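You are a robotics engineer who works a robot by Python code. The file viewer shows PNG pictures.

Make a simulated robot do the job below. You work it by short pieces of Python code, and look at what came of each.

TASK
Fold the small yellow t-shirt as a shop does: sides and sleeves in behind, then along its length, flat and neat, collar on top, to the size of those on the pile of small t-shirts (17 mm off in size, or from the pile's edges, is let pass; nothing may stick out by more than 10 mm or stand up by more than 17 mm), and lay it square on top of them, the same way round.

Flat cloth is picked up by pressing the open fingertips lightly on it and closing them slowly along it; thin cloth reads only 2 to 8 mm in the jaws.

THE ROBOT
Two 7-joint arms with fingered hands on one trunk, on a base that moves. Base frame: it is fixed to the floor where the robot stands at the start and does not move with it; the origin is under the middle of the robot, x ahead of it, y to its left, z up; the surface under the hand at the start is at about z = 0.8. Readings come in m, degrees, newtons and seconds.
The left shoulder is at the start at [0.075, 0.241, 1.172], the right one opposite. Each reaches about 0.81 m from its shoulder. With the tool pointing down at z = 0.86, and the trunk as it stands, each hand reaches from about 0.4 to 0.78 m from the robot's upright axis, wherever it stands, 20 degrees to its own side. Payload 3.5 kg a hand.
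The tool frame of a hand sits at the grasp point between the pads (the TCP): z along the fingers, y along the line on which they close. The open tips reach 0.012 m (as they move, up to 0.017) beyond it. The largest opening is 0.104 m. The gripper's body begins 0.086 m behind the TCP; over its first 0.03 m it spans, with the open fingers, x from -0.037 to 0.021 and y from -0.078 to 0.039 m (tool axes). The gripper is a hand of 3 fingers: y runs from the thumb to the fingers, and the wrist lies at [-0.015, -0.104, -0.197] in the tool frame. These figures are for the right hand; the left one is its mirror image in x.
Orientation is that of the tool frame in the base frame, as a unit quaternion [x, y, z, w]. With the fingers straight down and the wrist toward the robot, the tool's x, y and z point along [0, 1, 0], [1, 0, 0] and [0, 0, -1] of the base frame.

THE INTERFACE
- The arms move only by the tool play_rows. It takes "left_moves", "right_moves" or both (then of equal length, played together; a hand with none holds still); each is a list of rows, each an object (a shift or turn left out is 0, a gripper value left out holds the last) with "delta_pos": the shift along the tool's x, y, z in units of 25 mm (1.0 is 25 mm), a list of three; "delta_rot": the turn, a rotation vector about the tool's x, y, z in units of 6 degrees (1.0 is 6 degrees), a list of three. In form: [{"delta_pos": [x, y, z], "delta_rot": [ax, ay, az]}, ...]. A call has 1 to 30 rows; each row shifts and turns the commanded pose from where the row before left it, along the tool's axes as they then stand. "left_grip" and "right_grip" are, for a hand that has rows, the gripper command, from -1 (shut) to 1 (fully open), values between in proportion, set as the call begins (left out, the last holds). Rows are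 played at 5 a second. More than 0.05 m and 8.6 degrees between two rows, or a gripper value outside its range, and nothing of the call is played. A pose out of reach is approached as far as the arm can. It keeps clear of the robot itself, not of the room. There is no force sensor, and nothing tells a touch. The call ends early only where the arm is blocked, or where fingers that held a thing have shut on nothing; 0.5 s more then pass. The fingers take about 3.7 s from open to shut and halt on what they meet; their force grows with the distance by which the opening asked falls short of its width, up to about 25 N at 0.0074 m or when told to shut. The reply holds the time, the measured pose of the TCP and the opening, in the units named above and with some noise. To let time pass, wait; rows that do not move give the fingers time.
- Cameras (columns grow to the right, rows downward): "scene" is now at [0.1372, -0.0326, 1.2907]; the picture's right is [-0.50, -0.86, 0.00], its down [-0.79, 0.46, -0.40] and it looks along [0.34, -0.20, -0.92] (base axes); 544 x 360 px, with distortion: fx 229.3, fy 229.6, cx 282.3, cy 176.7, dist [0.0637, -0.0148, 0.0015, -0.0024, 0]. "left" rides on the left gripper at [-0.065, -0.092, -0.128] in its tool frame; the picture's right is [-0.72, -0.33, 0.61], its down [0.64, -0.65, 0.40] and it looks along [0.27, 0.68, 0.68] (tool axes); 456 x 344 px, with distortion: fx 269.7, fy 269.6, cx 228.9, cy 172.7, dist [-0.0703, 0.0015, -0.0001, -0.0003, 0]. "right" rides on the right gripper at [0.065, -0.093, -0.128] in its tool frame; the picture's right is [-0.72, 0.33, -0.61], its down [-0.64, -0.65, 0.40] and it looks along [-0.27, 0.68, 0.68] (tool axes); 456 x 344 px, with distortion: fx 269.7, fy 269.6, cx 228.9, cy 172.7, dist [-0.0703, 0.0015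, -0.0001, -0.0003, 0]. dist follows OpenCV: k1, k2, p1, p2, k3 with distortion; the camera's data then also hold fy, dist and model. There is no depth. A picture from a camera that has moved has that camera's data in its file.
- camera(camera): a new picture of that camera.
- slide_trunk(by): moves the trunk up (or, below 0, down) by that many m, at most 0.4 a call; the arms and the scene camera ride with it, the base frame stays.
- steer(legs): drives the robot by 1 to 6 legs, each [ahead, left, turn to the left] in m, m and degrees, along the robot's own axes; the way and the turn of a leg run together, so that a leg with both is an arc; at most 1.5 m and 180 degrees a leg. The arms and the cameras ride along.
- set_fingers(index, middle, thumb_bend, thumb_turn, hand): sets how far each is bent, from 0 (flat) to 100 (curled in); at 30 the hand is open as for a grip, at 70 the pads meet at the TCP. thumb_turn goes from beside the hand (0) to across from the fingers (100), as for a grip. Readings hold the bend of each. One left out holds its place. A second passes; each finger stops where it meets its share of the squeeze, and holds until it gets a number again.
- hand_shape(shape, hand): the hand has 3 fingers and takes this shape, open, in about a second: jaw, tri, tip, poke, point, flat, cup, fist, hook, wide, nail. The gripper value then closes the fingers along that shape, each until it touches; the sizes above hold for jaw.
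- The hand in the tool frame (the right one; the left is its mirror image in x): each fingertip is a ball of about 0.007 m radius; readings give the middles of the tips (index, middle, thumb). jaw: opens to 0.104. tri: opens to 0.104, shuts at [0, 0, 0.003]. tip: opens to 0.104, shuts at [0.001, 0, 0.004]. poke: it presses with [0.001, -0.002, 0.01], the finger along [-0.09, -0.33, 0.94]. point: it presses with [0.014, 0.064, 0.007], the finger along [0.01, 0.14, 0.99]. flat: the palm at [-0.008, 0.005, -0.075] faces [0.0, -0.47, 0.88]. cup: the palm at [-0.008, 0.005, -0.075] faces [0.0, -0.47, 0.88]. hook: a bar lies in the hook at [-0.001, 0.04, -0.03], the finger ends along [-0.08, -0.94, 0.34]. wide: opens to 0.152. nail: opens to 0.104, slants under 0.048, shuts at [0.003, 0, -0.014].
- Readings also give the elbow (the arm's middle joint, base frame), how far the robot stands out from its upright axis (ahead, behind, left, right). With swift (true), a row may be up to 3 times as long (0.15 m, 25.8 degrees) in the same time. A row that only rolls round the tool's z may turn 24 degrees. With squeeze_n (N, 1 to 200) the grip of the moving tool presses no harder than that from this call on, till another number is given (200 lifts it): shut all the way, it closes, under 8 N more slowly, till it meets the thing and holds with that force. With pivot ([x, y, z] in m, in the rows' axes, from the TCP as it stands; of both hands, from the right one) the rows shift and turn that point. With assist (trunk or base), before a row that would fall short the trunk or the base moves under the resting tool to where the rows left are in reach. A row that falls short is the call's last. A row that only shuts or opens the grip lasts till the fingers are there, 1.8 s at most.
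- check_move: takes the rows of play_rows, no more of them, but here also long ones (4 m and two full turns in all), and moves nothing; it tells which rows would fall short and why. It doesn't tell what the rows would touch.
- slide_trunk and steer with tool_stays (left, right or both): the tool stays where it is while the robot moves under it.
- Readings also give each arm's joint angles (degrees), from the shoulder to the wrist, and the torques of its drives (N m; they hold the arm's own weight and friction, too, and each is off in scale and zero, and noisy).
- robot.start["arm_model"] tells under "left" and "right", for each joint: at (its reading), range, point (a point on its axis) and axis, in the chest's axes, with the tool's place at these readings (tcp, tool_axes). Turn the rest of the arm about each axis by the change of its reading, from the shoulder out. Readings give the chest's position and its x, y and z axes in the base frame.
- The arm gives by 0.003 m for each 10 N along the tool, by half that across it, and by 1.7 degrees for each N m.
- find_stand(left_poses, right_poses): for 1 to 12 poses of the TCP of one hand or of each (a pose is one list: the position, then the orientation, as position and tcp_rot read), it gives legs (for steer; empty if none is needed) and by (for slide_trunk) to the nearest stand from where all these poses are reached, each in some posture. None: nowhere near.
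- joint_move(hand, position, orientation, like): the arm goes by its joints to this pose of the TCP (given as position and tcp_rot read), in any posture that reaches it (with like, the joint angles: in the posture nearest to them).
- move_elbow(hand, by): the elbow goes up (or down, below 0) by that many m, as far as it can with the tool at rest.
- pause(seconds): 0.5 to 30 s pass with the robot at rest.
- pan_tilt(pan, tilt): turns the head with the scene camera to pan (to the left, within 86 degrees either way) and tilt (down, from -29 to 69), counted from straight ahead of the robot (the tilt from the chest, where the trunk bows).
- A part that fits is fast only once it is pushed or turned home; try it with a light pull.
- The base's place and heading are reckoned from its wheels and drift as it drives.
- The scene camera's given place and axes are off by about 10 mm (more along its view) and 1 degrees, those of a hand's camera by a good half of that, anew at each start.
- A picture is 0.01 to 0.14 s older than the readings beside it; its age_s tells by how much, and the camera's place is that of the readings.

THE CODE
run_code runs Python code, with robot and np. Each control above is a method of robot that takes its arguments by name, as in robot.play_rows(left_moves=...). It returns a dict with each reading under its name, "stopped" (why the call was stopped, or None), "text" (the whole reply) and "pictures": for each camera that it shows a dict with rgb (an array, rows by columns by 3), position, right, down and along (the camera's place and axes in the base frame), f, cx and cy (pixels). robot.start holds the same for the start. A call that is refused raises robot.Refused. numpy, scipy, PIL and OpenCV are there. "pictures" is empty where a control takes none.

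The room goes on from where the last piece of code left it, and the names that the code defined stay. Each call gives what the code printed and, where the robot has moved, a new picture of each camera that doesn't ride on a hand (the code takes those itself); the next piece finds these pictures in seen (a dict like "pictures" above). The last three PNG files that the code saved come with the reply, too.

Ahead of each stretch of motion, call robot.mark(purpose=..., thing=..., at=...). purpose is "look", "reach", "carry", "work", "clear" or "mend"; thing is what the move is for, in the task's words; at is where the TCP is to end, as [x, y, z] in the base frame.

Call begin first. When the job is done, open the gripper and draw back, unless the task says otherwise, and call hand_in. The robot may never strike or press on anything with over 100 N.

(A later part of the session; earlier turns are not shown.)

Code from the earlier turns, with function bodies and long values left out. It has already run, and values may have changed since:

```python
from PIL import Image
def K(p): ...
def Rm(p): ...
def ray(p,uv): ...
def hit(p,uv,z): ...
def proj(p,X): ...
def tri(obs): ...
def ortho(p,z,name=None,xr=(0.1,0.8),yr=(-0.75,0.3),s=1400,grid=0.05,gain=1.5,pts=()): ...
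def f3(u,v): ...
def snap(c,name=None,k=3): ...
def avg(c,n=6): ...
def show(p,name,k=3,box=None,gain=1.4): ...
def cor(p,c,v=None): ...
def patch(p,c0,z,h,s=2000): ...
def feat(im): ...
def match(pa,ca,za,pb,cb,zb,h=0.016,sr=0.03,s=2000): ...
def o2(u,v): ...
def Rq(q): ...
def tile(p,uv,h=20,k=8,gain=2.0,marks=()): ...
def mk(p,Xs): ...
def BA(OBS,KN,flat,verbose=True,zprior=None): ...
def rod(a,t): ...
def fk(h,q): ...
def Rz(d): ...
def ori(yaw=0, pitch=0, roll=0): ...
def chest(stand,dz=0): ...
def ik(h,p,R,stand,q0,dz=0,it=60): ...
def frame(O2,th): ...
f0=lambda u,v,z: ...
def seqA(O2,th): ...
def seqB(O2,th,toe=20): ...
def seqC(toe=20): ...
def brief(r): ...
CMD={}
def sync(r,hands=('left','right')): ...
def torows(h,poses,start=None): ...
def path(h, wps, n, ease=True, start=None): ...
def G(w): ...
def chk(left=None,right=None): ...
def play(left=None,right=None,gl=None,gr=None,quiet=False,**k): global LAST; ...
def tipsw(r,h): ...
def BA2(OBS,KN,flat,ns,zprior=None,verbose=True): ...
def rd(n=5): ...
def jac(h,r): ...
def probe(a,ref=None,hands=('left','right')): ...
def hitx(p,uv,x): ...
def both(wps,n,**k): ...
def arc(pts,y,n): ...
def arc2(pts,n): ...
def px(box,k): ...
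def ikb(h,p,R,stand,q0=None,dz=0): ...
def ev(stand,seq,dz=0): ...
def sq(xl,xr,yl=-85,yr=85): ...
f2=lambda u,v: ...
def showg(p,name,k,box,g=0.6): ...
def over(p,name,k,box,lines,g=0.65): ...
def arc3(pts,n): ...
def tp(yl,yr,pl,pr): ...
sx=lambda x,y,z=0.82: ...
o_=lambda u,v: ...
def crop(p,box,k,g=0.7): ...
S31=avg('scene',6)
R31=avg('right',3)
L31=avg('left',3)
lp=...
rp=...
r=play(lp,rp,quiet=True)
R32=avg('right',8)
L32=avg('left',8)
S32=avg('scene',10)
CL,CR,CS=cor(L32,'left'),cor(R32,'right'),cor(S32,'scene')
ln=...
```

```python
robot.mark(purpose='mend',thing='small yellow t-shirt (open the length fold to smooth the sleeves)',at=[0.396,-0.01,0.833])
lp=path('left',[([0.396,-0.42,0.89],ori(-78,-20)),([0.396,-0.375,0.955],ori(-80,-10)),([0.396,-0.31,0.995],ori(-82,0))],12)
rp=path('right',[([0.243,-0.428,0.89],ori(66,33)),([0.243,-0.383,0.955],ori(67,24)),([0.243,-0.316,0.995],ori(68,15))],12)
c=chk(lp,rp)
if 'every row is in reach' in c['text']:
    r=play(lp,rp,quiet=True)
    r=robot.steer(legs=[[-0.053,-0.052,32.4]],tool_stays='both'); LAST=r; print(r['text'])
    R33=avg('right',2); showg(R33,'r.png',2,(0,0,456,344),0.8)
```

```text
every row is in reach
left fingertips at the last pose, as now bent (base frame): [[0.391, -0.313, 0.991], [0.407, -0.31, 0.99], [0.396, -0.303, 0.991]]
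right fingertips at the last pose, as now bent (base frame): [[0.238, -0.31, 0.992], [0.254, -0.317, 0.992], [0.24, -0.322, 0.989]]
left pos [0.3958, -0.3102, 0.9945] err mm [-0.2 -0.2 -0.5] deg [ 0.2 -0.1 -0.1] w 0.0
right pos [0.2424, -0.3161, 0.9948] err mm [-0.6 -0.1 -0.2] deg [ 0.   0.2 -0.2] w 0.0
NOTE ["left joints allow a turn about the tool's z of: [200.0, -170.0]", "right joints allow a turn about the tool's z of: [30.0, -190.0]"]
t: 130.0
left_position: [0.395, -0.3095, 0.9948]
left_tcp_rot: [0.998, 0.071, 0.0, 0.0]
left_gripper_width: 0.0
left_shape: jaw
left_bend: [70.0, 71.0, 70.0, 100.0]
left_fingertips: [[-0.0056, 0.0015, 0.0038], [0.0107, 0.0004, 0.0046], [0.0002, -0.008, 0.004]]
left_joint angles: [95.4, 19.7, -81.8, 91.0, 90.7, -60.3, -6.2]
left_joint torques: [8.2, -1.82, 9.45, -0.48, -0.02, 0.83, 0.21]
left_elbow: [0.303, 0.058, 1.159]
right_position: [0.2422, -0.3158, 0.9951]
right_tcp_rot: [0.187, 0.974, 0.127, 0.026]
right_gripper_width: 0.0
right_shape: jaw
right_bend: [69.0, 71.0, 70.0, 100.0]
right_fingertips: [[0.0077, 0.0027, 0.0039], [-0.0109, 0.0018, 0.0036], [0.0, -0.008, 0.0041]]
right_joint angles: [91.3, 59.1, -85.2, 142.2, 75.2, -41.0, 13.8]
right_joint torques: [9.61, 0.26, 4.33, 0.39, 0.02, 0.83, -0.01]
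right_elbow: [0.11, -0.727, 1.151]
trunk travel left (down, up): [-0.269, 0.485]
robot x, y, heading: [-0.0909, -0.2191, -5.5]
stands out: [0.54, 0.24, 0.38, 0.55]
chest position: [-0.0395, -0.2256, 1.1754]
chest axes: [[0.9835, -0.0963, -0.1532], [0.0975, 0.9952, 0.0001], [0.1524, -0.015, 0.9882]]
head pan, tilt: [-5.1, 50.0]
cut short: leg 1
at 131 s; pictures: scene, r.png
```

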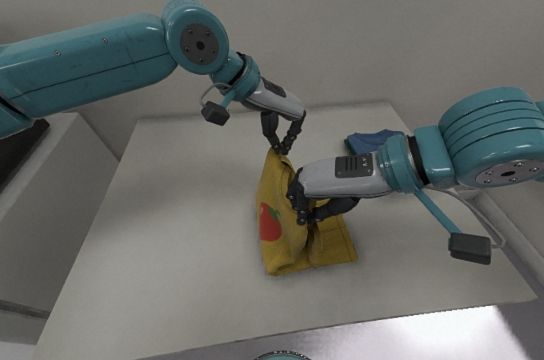

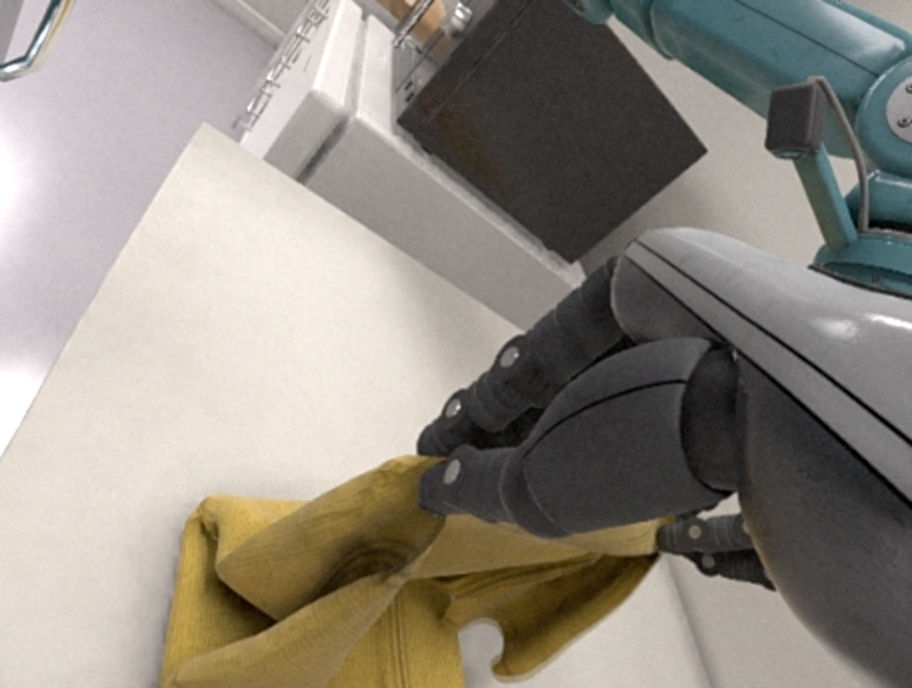

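```python
lp=path('left',[([0.396,-0.23,1.0],ori(-84,8)),([0.396,-0.14,0.94],ori(-85,18)),([0.396,-0.06,0.872],ori(-85,28)),([0.396,-0.02,0.843],ori(-85,33)),([0.396,0.005,0.833],ori(-85,35))],22)
rp=path('right',[([0.243,-0.234,1.0],ori(69,9)),([0.243,-0.143,0.94],ori(70,2)),([0.243,-0.062,0.872],ori(70,-4)),([0.243,-0.022,0.84],ori(70,-7)),([0.243,0.003,0.828],ori(70,-8))],22)
c=chk(lp,rp)
```

```text
every row is in reach
left fingertips at the last pose, as now bent (base frame): [[0.389, 0.002, 0.83], [0.406, 0.003, 0.829], [0.395, 0.01, 0.825]]
right fingertips at the last pose, as now bent (base frame): [[0.236, 0.007, 0.823], [0.252, 0.0, 0.823], [0.238, -0.005, 0.824]]
at 131 s; pictures: scene
```

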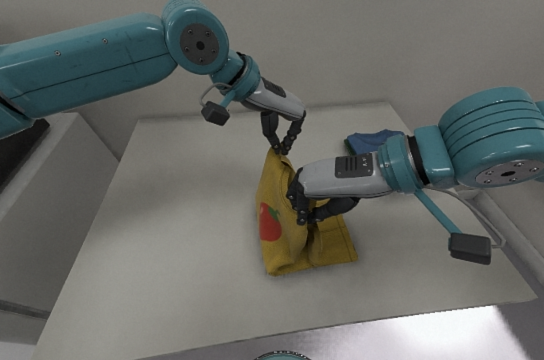

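```python
r=play(lp,rp,quiet=True); brief(r)
S34=avg('scene',6); R34=avg('right',3); L34=avg('left',3); showg(R34,'r.png',2,(0,0,456,344),0.8); show(L34,'l.png',3)
ortho(cor(S34,'scene'),0.81,'o.png',xr=(0.13,0.55),yr=(-0.5,0.08),s=2400,grid=0.05,gain=1.7);
```

```text
left pos [0.394, 0.0051, 0.8324] err mm [-2.   0.1 -0.6] deg [0.2 0.  0. ] w 0.0
right pos [0.2412, 0.0029, 0.8271] err mm [-1.8 -0.1 -0.9] deg [-0.2 -0.3  0.4] w 0.0
NOTE ["left joints allow a turn about the tool's z of: [100.0, -60.0]", "right joints allow a turn about the tool's z of: [10.0, -20.0]"]
t 135.8 stopped None base [-0.0909, -0.2191, -5.5] chest [-0.0395, -0.2256, 1.1757]
  left [0.394, 0.0051, 0.8324] [0.953, 0.042, 0.013, 0.299] w 0.0 q [42.9, 60.2, -54.1, 75.6, 148.0, -64.3, -104.4] elb [0.137, 0.25, 1.041]
     tips [[-0.0056, 0.0015, 0.0038], [0.0107, 0.0004, 0.0046], [0.0002, -0.008, 0.004]] bend [71.0, 71.0, 70.0, 100.0] tq [5.25, 9.82, 8.27, 1.81, 0.79, 0.15, 0.22]
  right [0.2412, 0.0029, 0.8271] [0.17, 0.983, -0.07, -0.009] w 0.0 q [70.0, -21.8, -91.3, 74.2, 50.9, -64.8, 21.9] elb [0.205, -0.352, 1.042]
     tips [[0.0059, 0.0044, 0.0055], [-0.011, 0.0012, 0.0031], [0.0, -0.008, 0.0041]] bend [69.0, 71.0, 70.0, 100.0] tq [9.49, -5.05, 4.16, 2.57, 0.02, 0.58, 0.02]
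at 136 s; pictures: scene, r.png, l.png, o.png
```

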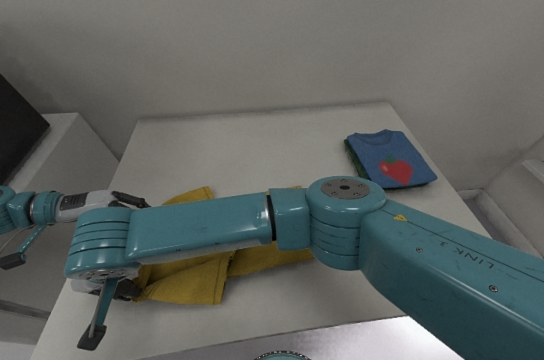

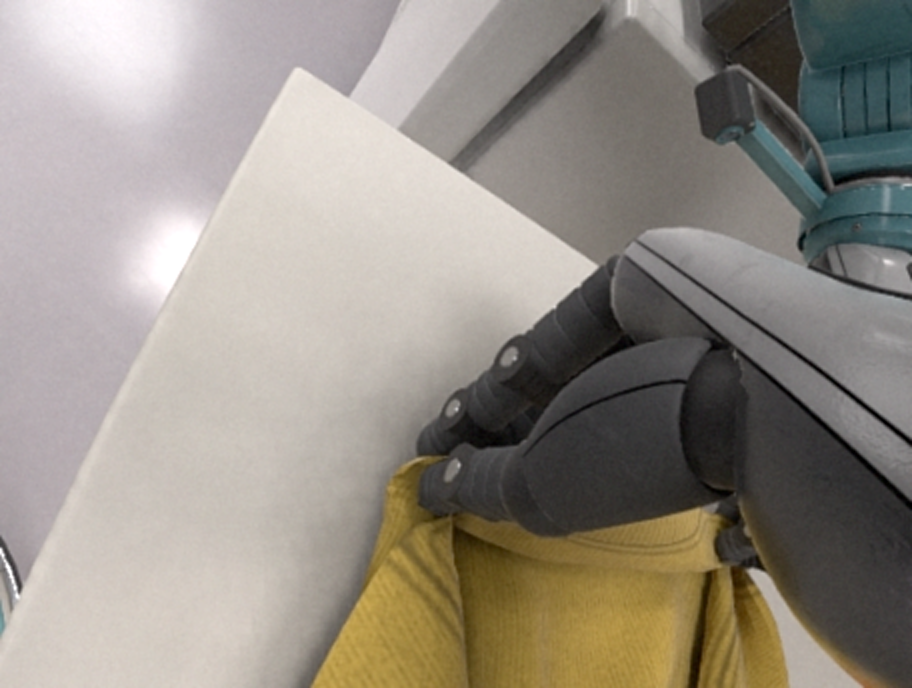

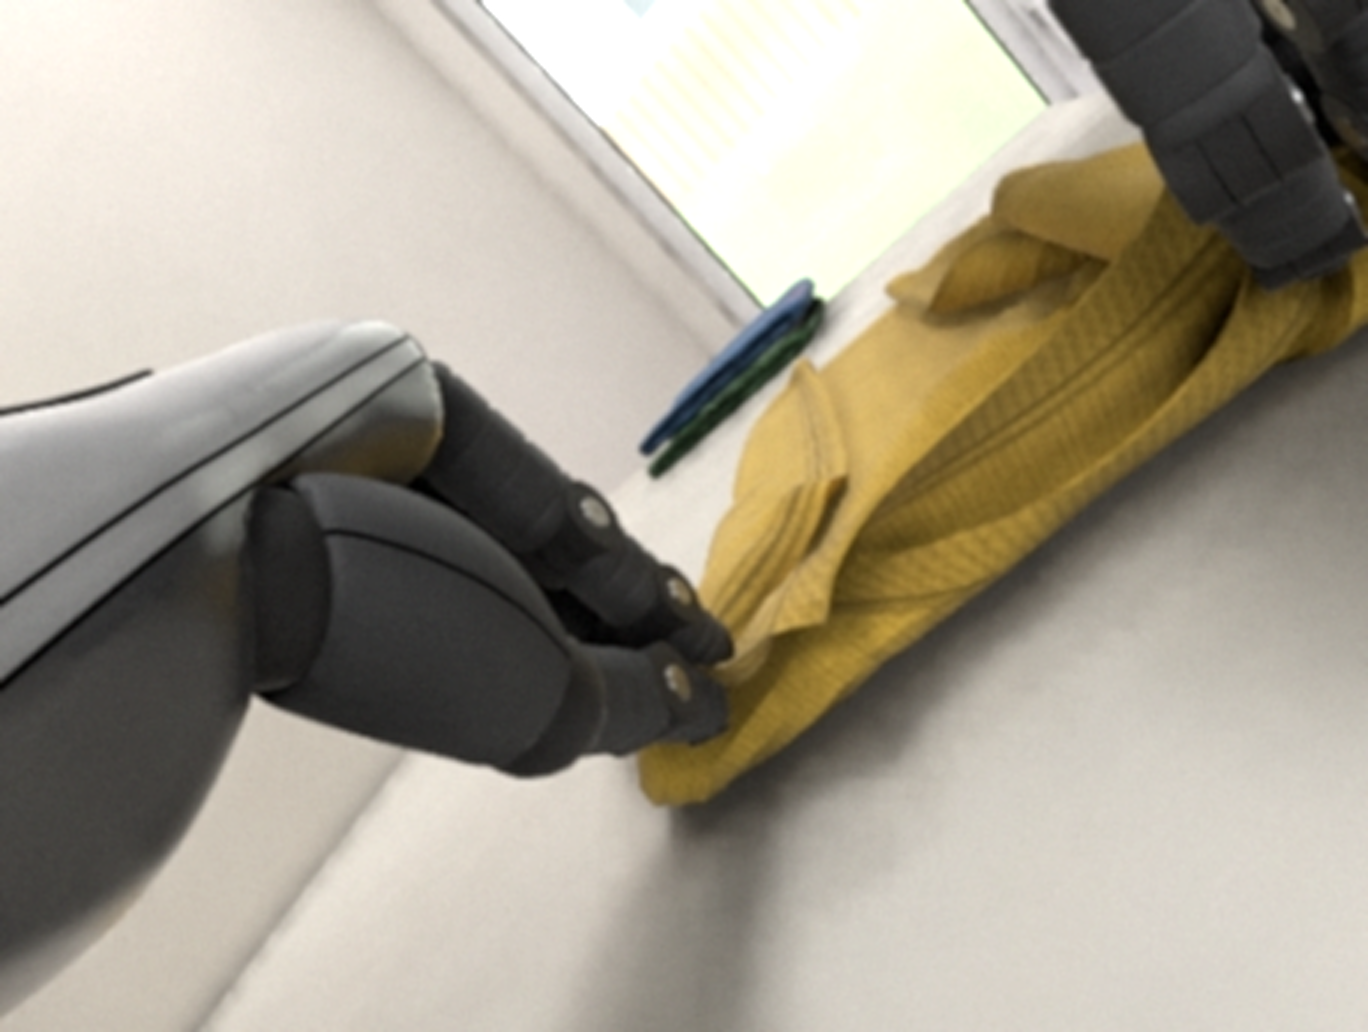

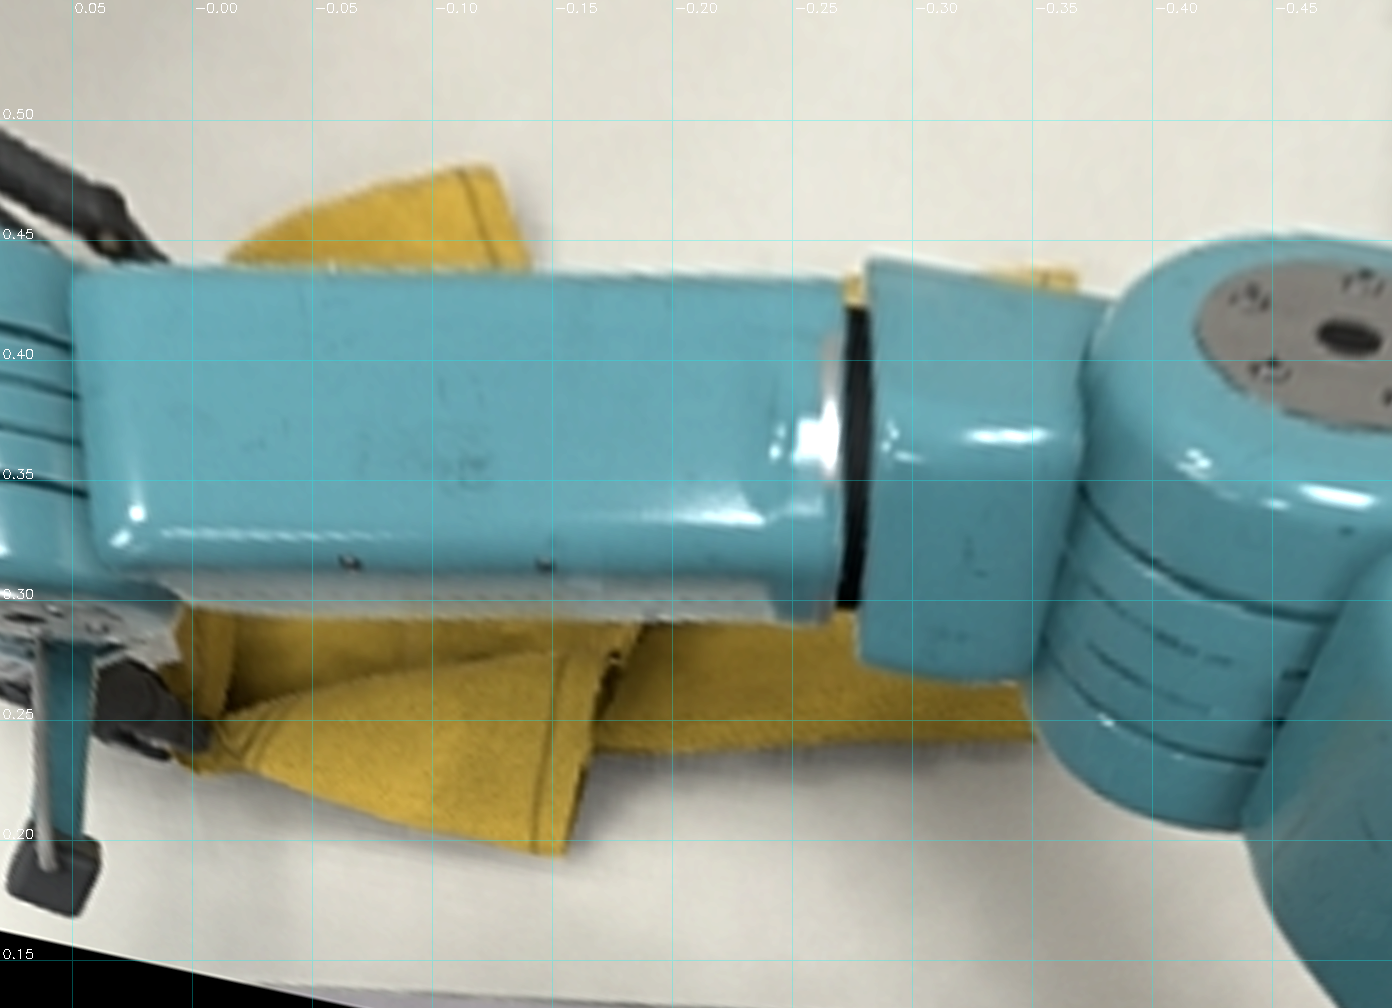

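```python
import inspect
sync(LAST)
print(CMD)
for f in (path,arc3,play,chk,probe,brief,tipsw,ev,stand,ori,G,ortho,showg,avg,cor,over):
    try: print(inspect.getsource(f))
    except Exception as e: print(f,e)
```

```text
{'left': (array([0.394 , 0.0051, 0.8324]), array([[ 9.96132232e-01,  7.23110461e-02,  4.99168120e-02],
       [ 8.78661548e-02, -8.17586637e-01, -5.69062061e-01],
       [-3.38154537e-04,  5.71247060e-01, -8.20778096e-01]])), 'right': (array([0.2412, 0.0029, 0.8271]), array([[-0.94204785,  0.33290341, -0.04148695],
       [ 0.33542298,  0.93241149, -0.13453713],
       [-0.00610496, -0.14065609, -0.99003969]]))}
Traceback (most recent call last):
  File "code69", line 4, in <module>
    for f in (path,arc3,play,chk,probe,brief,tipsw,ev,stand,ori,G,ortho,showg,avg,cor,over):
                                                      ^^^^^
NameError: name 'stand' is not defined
at 136 s; pictures: none, as the robot has not moved
```

```python
S35=avg('scene',6); L35=avg('left',4); R35=avg('right',4)
ortho(cor(S35,'scene'),0.806,'a.png',xr=(0.1,0.65),yr=(-0.5,0.15),s=1500)
Image.fromarray(np.hstack([crop(L35,(0,0,456,344),2),crop(R35,(0,0,456,344),2)])).save('b.png')
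show(S35,'c.png',2)
brief(LAST)
```

```text
t 135.8 stopped None base [-0.0909, -0.2191, -5.5] chest [-0.0395, -0.2256, 1.1757]
  left [0.394, 0.0051, 0.8324] [0.953, 0.042, 0.013, 0.299] w 0.0 q [42.9, 60.2, -54.1, 75.6, 148.0, -64.3, -104.4] elb [0.137, 0.25, 1.041]
     tips [[-0.0056, 0.0015, 0.0038], [0.0107, 0.0004, 0.0046], [0.0002, -0.008, 0.004]] bend [71.0, 71.0, 70.0, 100.0] tq [5.25, 9.82, 8.27, 1.81, 0.79, 0.15, 0.22]
  right [0.2412, 0.0029, 0.8271] [0.17, 0.983, -0.07, -0.009] w 0.0 q [70.0, -21.8, -91.3, 74.2, 50.9, -64.8, 21.9] elb [0.205, -0.352, 1.042]
     tips [[0.0059, 0.0044, 0.0055], [-0.011, 0.0012, 0.0031], [0.0, -0.008, 0.0041]] bend [69.0, 71.0, 70.0, 100.0] tq [9.49, -5.05, 4.16, 2.57, 0.02, 0.58, 0.02]
at 136 s; pictures: a.png, b.png, c.png
```

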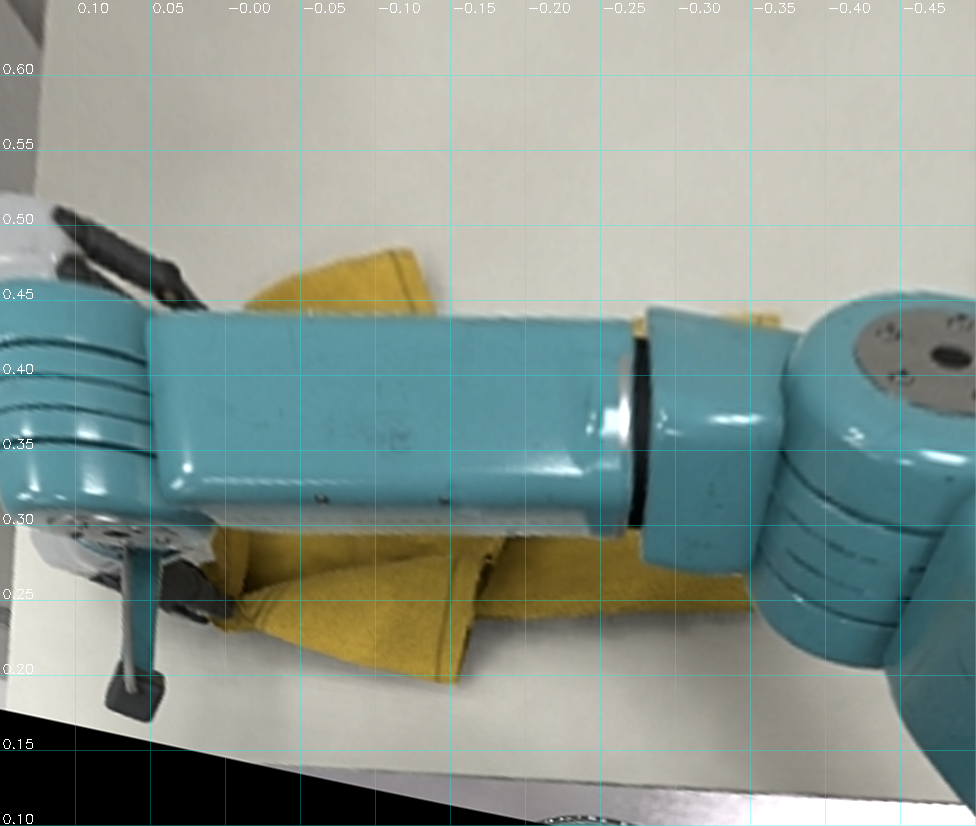

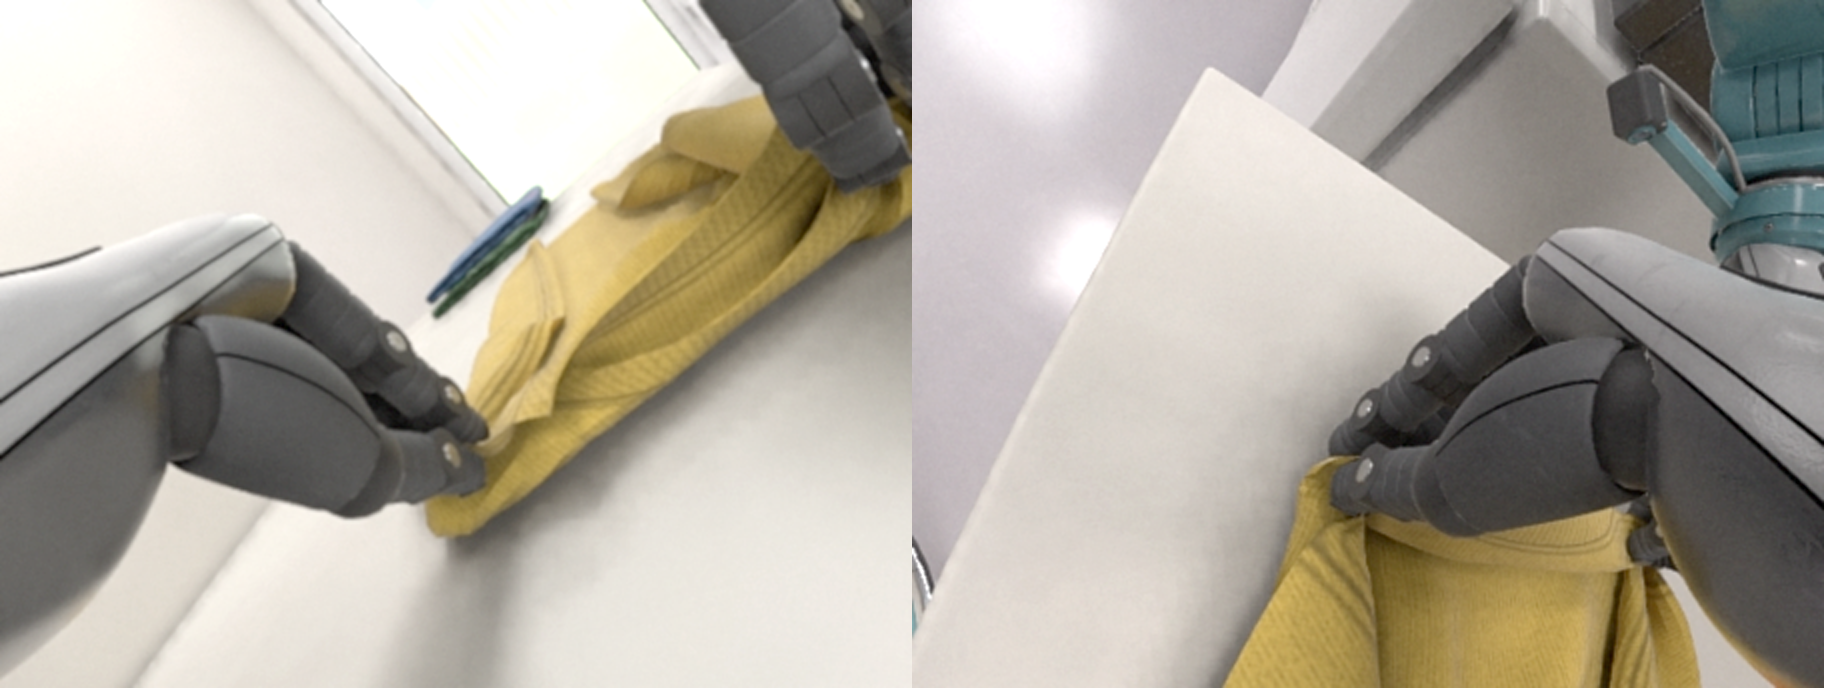

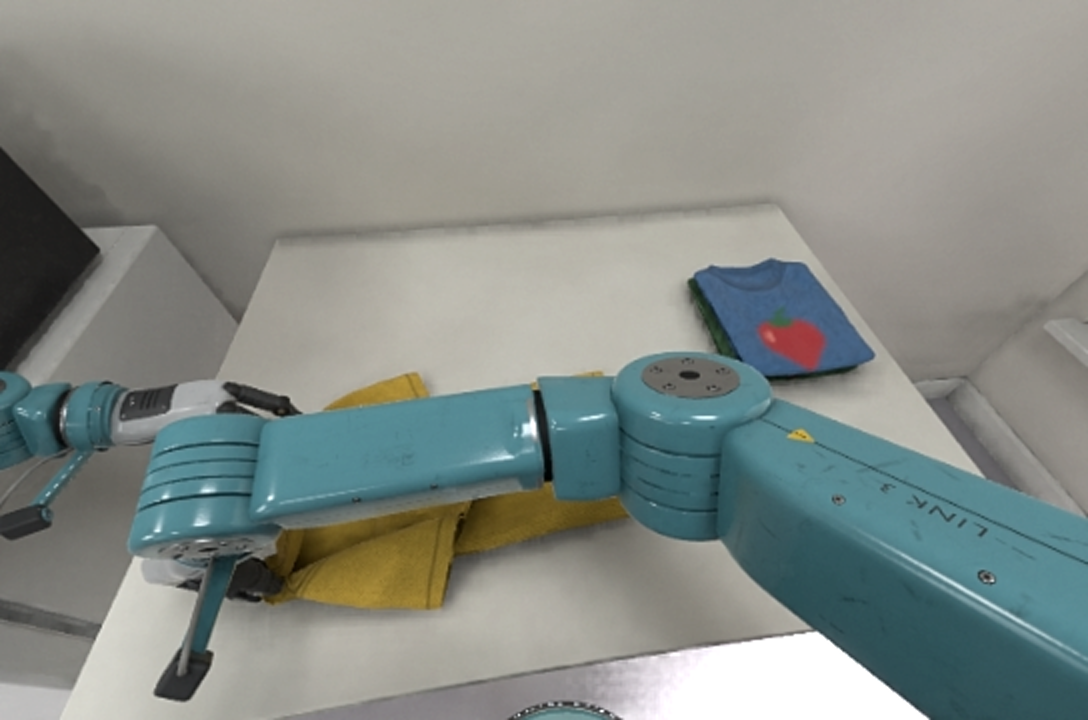

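```python
lp=arc3([(0.394,0.005,0.8324,-85,35),(0.394,0.012,0.828,-85,25),(0.394,0.028,0.828,-85,14),(0.394,0.052,0.832,-85,6),(0.394,0.062,0.865,-85,4)],12)
rp=arc3([(0.2412,0.003,0.827,70,-8),(0.2412,0.003,0.826,70,-8),(0.2412,0.003,0.828,70,-6),(0.242,0.003,0.838,70,-3),(0.245,-0.004,0.865,70,0)],12)
r=chk(lp,rp)
```

```text
every row is in reach
left fingertips at the last pose, as now bent (base frame): [[0.389, 0.061, 0.861], [0.406, 0.062, 0.86], [0.395, 0.07, 0.861]]
right fingertips at the last pose, as now bent (base frame): [[0.24, 0.002, 0.86], [0.256, -0.007, 0.862], [0.243, -0.012, 0.861]]
at 136 s; pictures: scene
```

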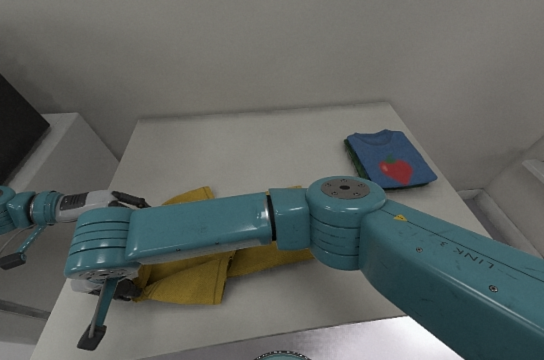

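```python
robot.mark(purpose='clear',thing='small yellow t-shirt',at=[0.394,0.062,0.865])
r=play(lp,rp,gl=G(0.036),gr=G(0.036))
L36=avg('left',3); R36=avg('right',3)
Image.fromarray(np.hstack([crop(L36,(0,0,456,344),2),crop(R36,(0,0,456,344),2)])).save('b.png')
```

```text
left pos [0.3945, 0.0625, 0.8652] err mm [0.5 0.5 0.2] deg [-0.2 -0.2  0.3] w 0.0372
right pos [0.2454, -0.004, 0.865] err mm [ 0.4 -0.   0. ] deg [ 0.2  0.2 -0.1] w 0.036
NOTE ["left joints allow a turn about the tool's z of: [130.0, -200.0]", "right joints allow a turn about the tool's z of: [40.0, -50.0]"]
t 138.9 stopped None base [-0.0909, -0.2191, -5.5] chest [-0.0394, -0.2253, 1.1756]
  left [0.3945, 0.0625, 0.8652] [0.998, 0.046, 0.003, 0.037] w 0.0372 q [60.1, 69.7, -62.3, 91.6, 116.4, -63.5, -71.9] elb [0.139, 0.274, 1.103]
     tips [[-0.0069, 0.0248, 0.0028], [0.0108, 0.0246, 0.0044], [0.0003, -0.0265, 0.0033]] bend [57.0, 56.0, 56.0, 100.0] tq [4.71, 6.43, 9.01, 0.66, 0.71, 0.19, 0.13]
  right [0.2454, -0.004, 0.865] [0.175, 0.985, 0.001, -0.002] w 0.036 q [70.8, -14.8, -87.9, 86.9, 46.7, -63.4, 26.6] elb [0.217, -0.387, 1.04]
     tips [[0.0061, 0.0256, 0.0043], [-0.0111, 0.0252, 0.0039], [-0.0003, -0.0265, 0.003]] bend [57.0, 56.0, 56.0, 100.0] tq [9.85, -4.88, 4.85, 1.95, -0.15, 0.62, -0.06]
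at 139 s; pictures: scene, b.png
```

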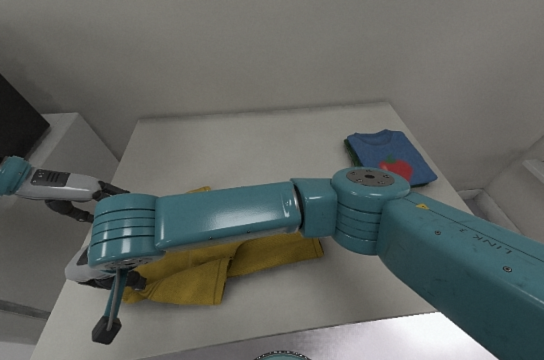

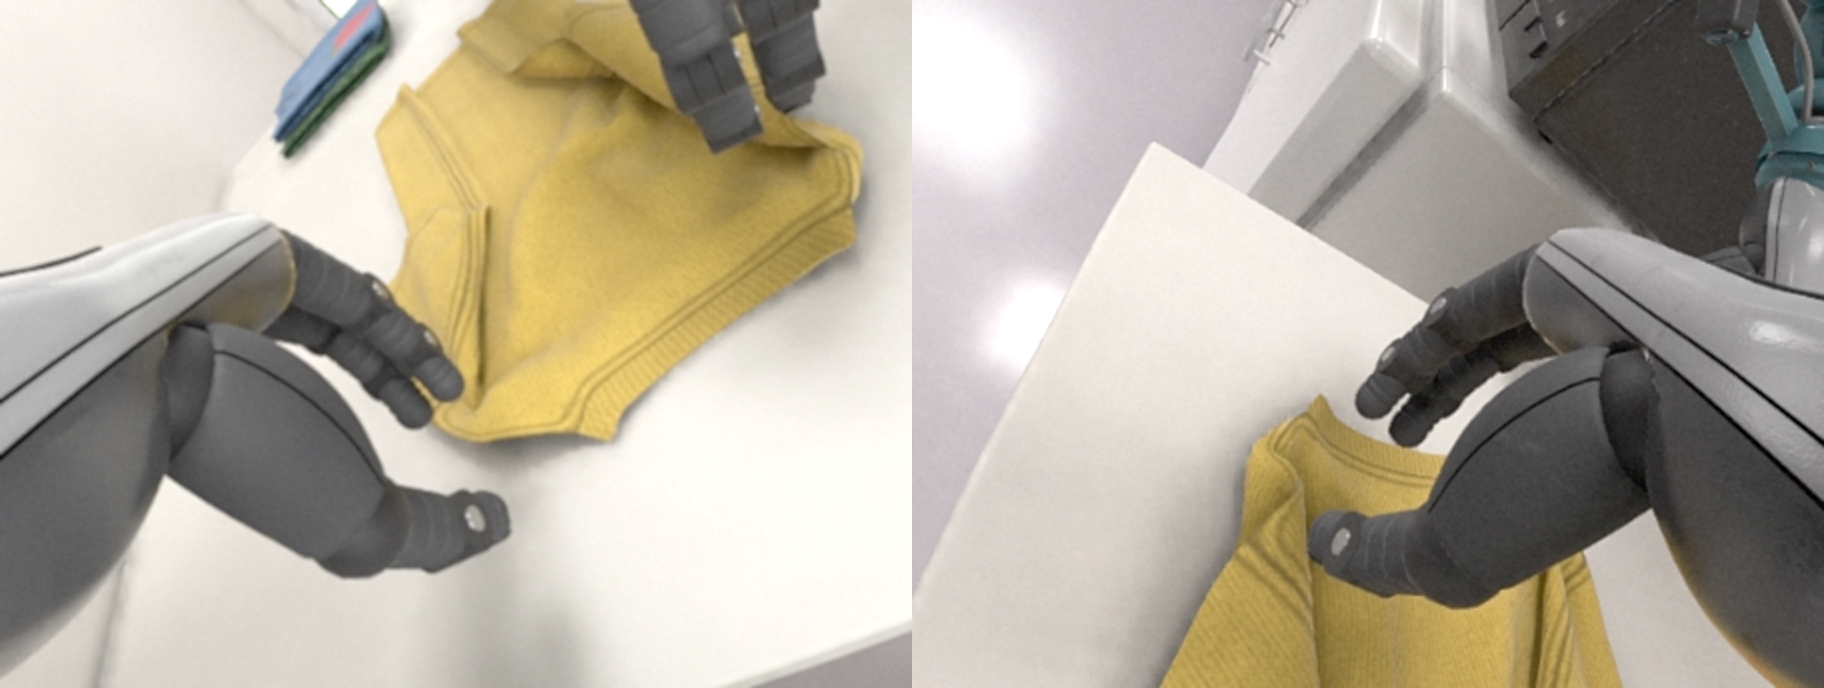

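```python
rp=path('right',[((0.262,-0.06,0.90),ori(68,0)),((0.30,-0.25,0.92),ori(55,0)),((0.31,-0.44,0.92),ori(35,0))],16)
r=chk(None,rp)
if 'every row is in reach' in r['text']:
    robot.mark(purpose='clear',thing='small yellow t-shirt',at=[0.31,-0.44,0.92])
    r=play(None,rp)
    S37=avg('scene',8); L37=avg('left',3); R37=avg('right',3)
    ortho(cor(S37,'scene'),0.806,'a.png',xr=(0.13,0.58),yr=(-0.48,0.10),s=2200)
    Image.fromarray(np.hstack([crop(L37,(0,0,456,344),2),crop(R37,(0,0,456,344),2)])).save('b.png')
```

```text
every row is in reach
right fingertips at the last pose, as now bent (base frame): [[0.327, -0.421, 0.916], [0.336, -0.435, 0.916], [0.288, -0.455, 0.917]]
right pos [0.3091, -0.4406, 0.9198] err mm [-0.9 -0.6 -0.2] deg [ 0.3  0.1 -0.1] w 0.036
NOTE ["right joints allow a turn about the tool's z of: [120.0, -210.0]"]
t 142.6 stopped None base [-0.0909, -0.2191, -5.5] chest [-0.0397, -0.2256, 1.1756]
  left [0.3943, 0.0624, 0.8651] [0.998, 0.046, 0.003, 0.037] w 0.0372 q [60.1, 69.6, -62.3, 91.5, 116.4, -63.5, -72.0] elb [0.139, 0.274, 1.102]
     tips [[-0.0069, 0.0248, 0.0028], [0.0108, 0.0246, 0.0044], [0.0003, -0.0265, 0.0033]] bend [57.0, 56.0, 56.0, 100.0] tq [5.05, 6.74, 8.81, 1.15, 0.6, 0.26, 0.22]
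  right [0.3091, -0.4406, 0.9198] [0.463, 0.887, 0.002, -0.002] w 0.036 q [71.2, 65.0, -71.5, 132.9, 60.1, -59.4, 29.6] elb [0.07, -0.741, 1.11]
     tips [[0.0061, 0.0256, 0.0043], [-0.0111, 0.0252, 0.0039], [-0.0003, -0.0265, 0.003]] bend [57.0, 56.0, 56.0, 100.0] tq [8.47, 3.2, 4.9, 1.16, -0.14, 0.69, -0.14]
at 143 s; pictures: scene, a.png, b.png
```

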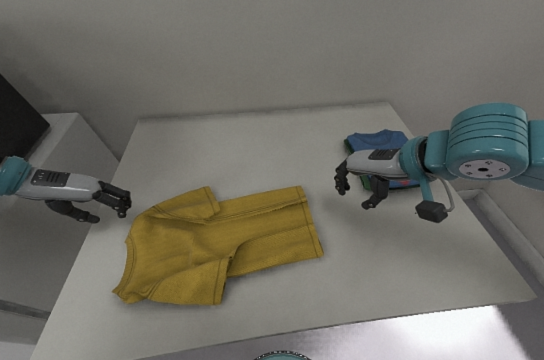

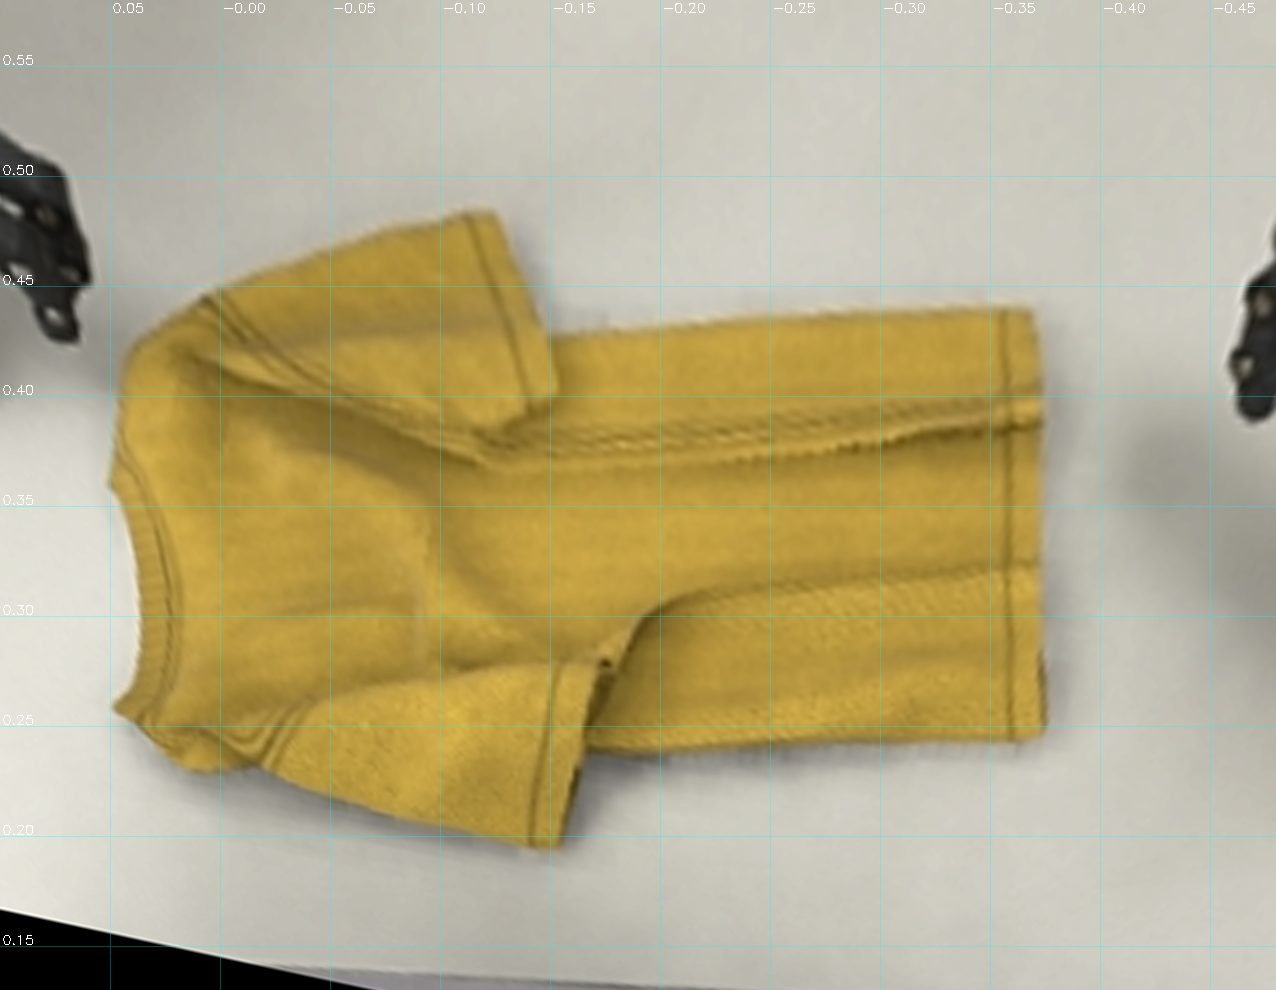

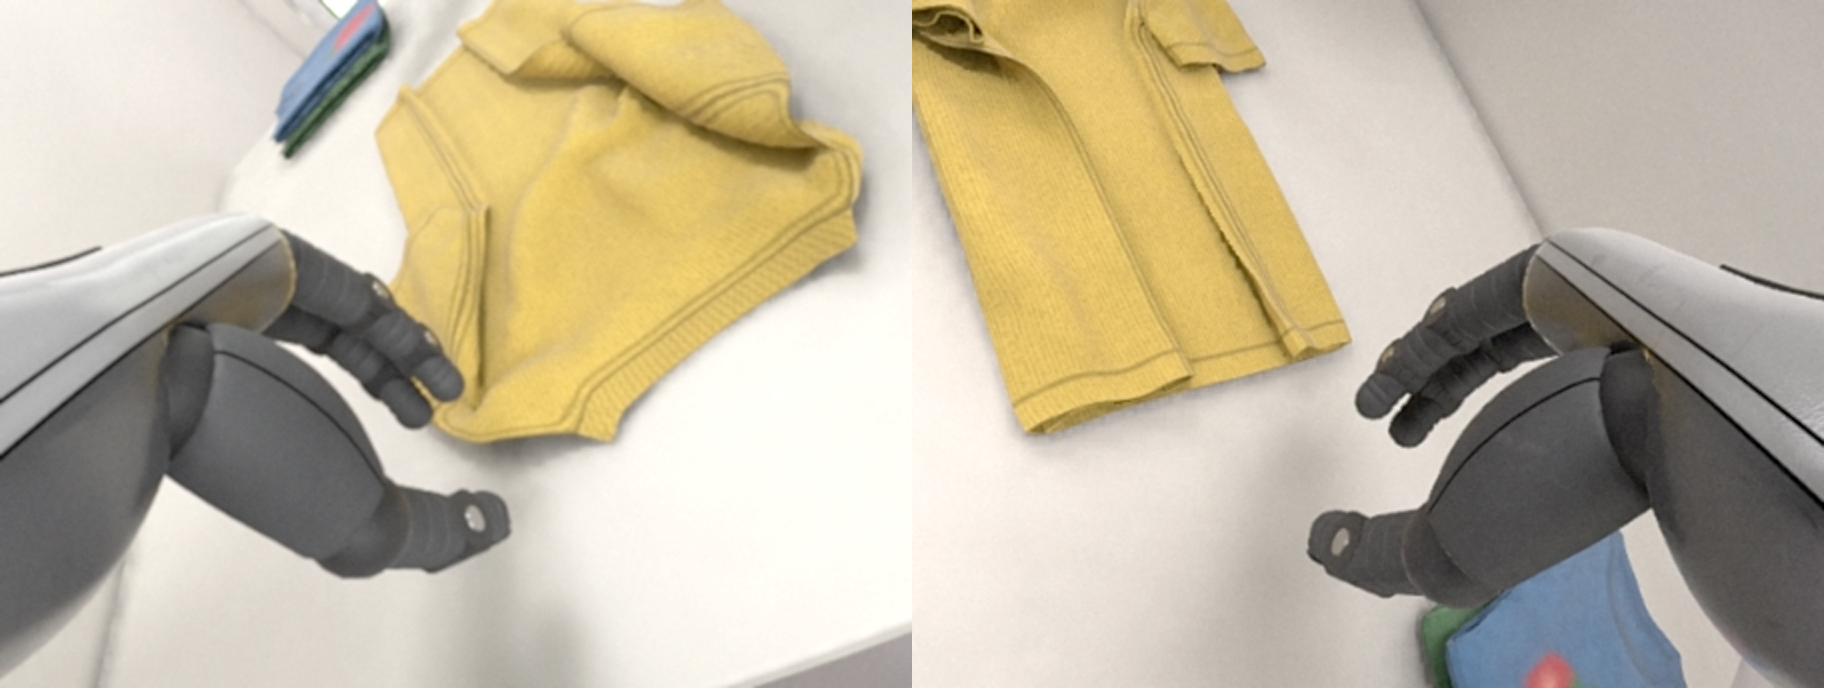

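```python
R37=avg('right',8); L37=avg('left',8)
Image.fromarray(crop(R37,(0,0,240,230),5,1.3)).save('a.png')
Image.fromarray(crop(L37,(170,0,456,240),5,1.3)).save('b.png')
Image.fromarray(crop(S37,(100,175,335,315),6,0.8)).save('c.png')
```

```text
at 143 s; pictures: a.png, b.png, c.png
```

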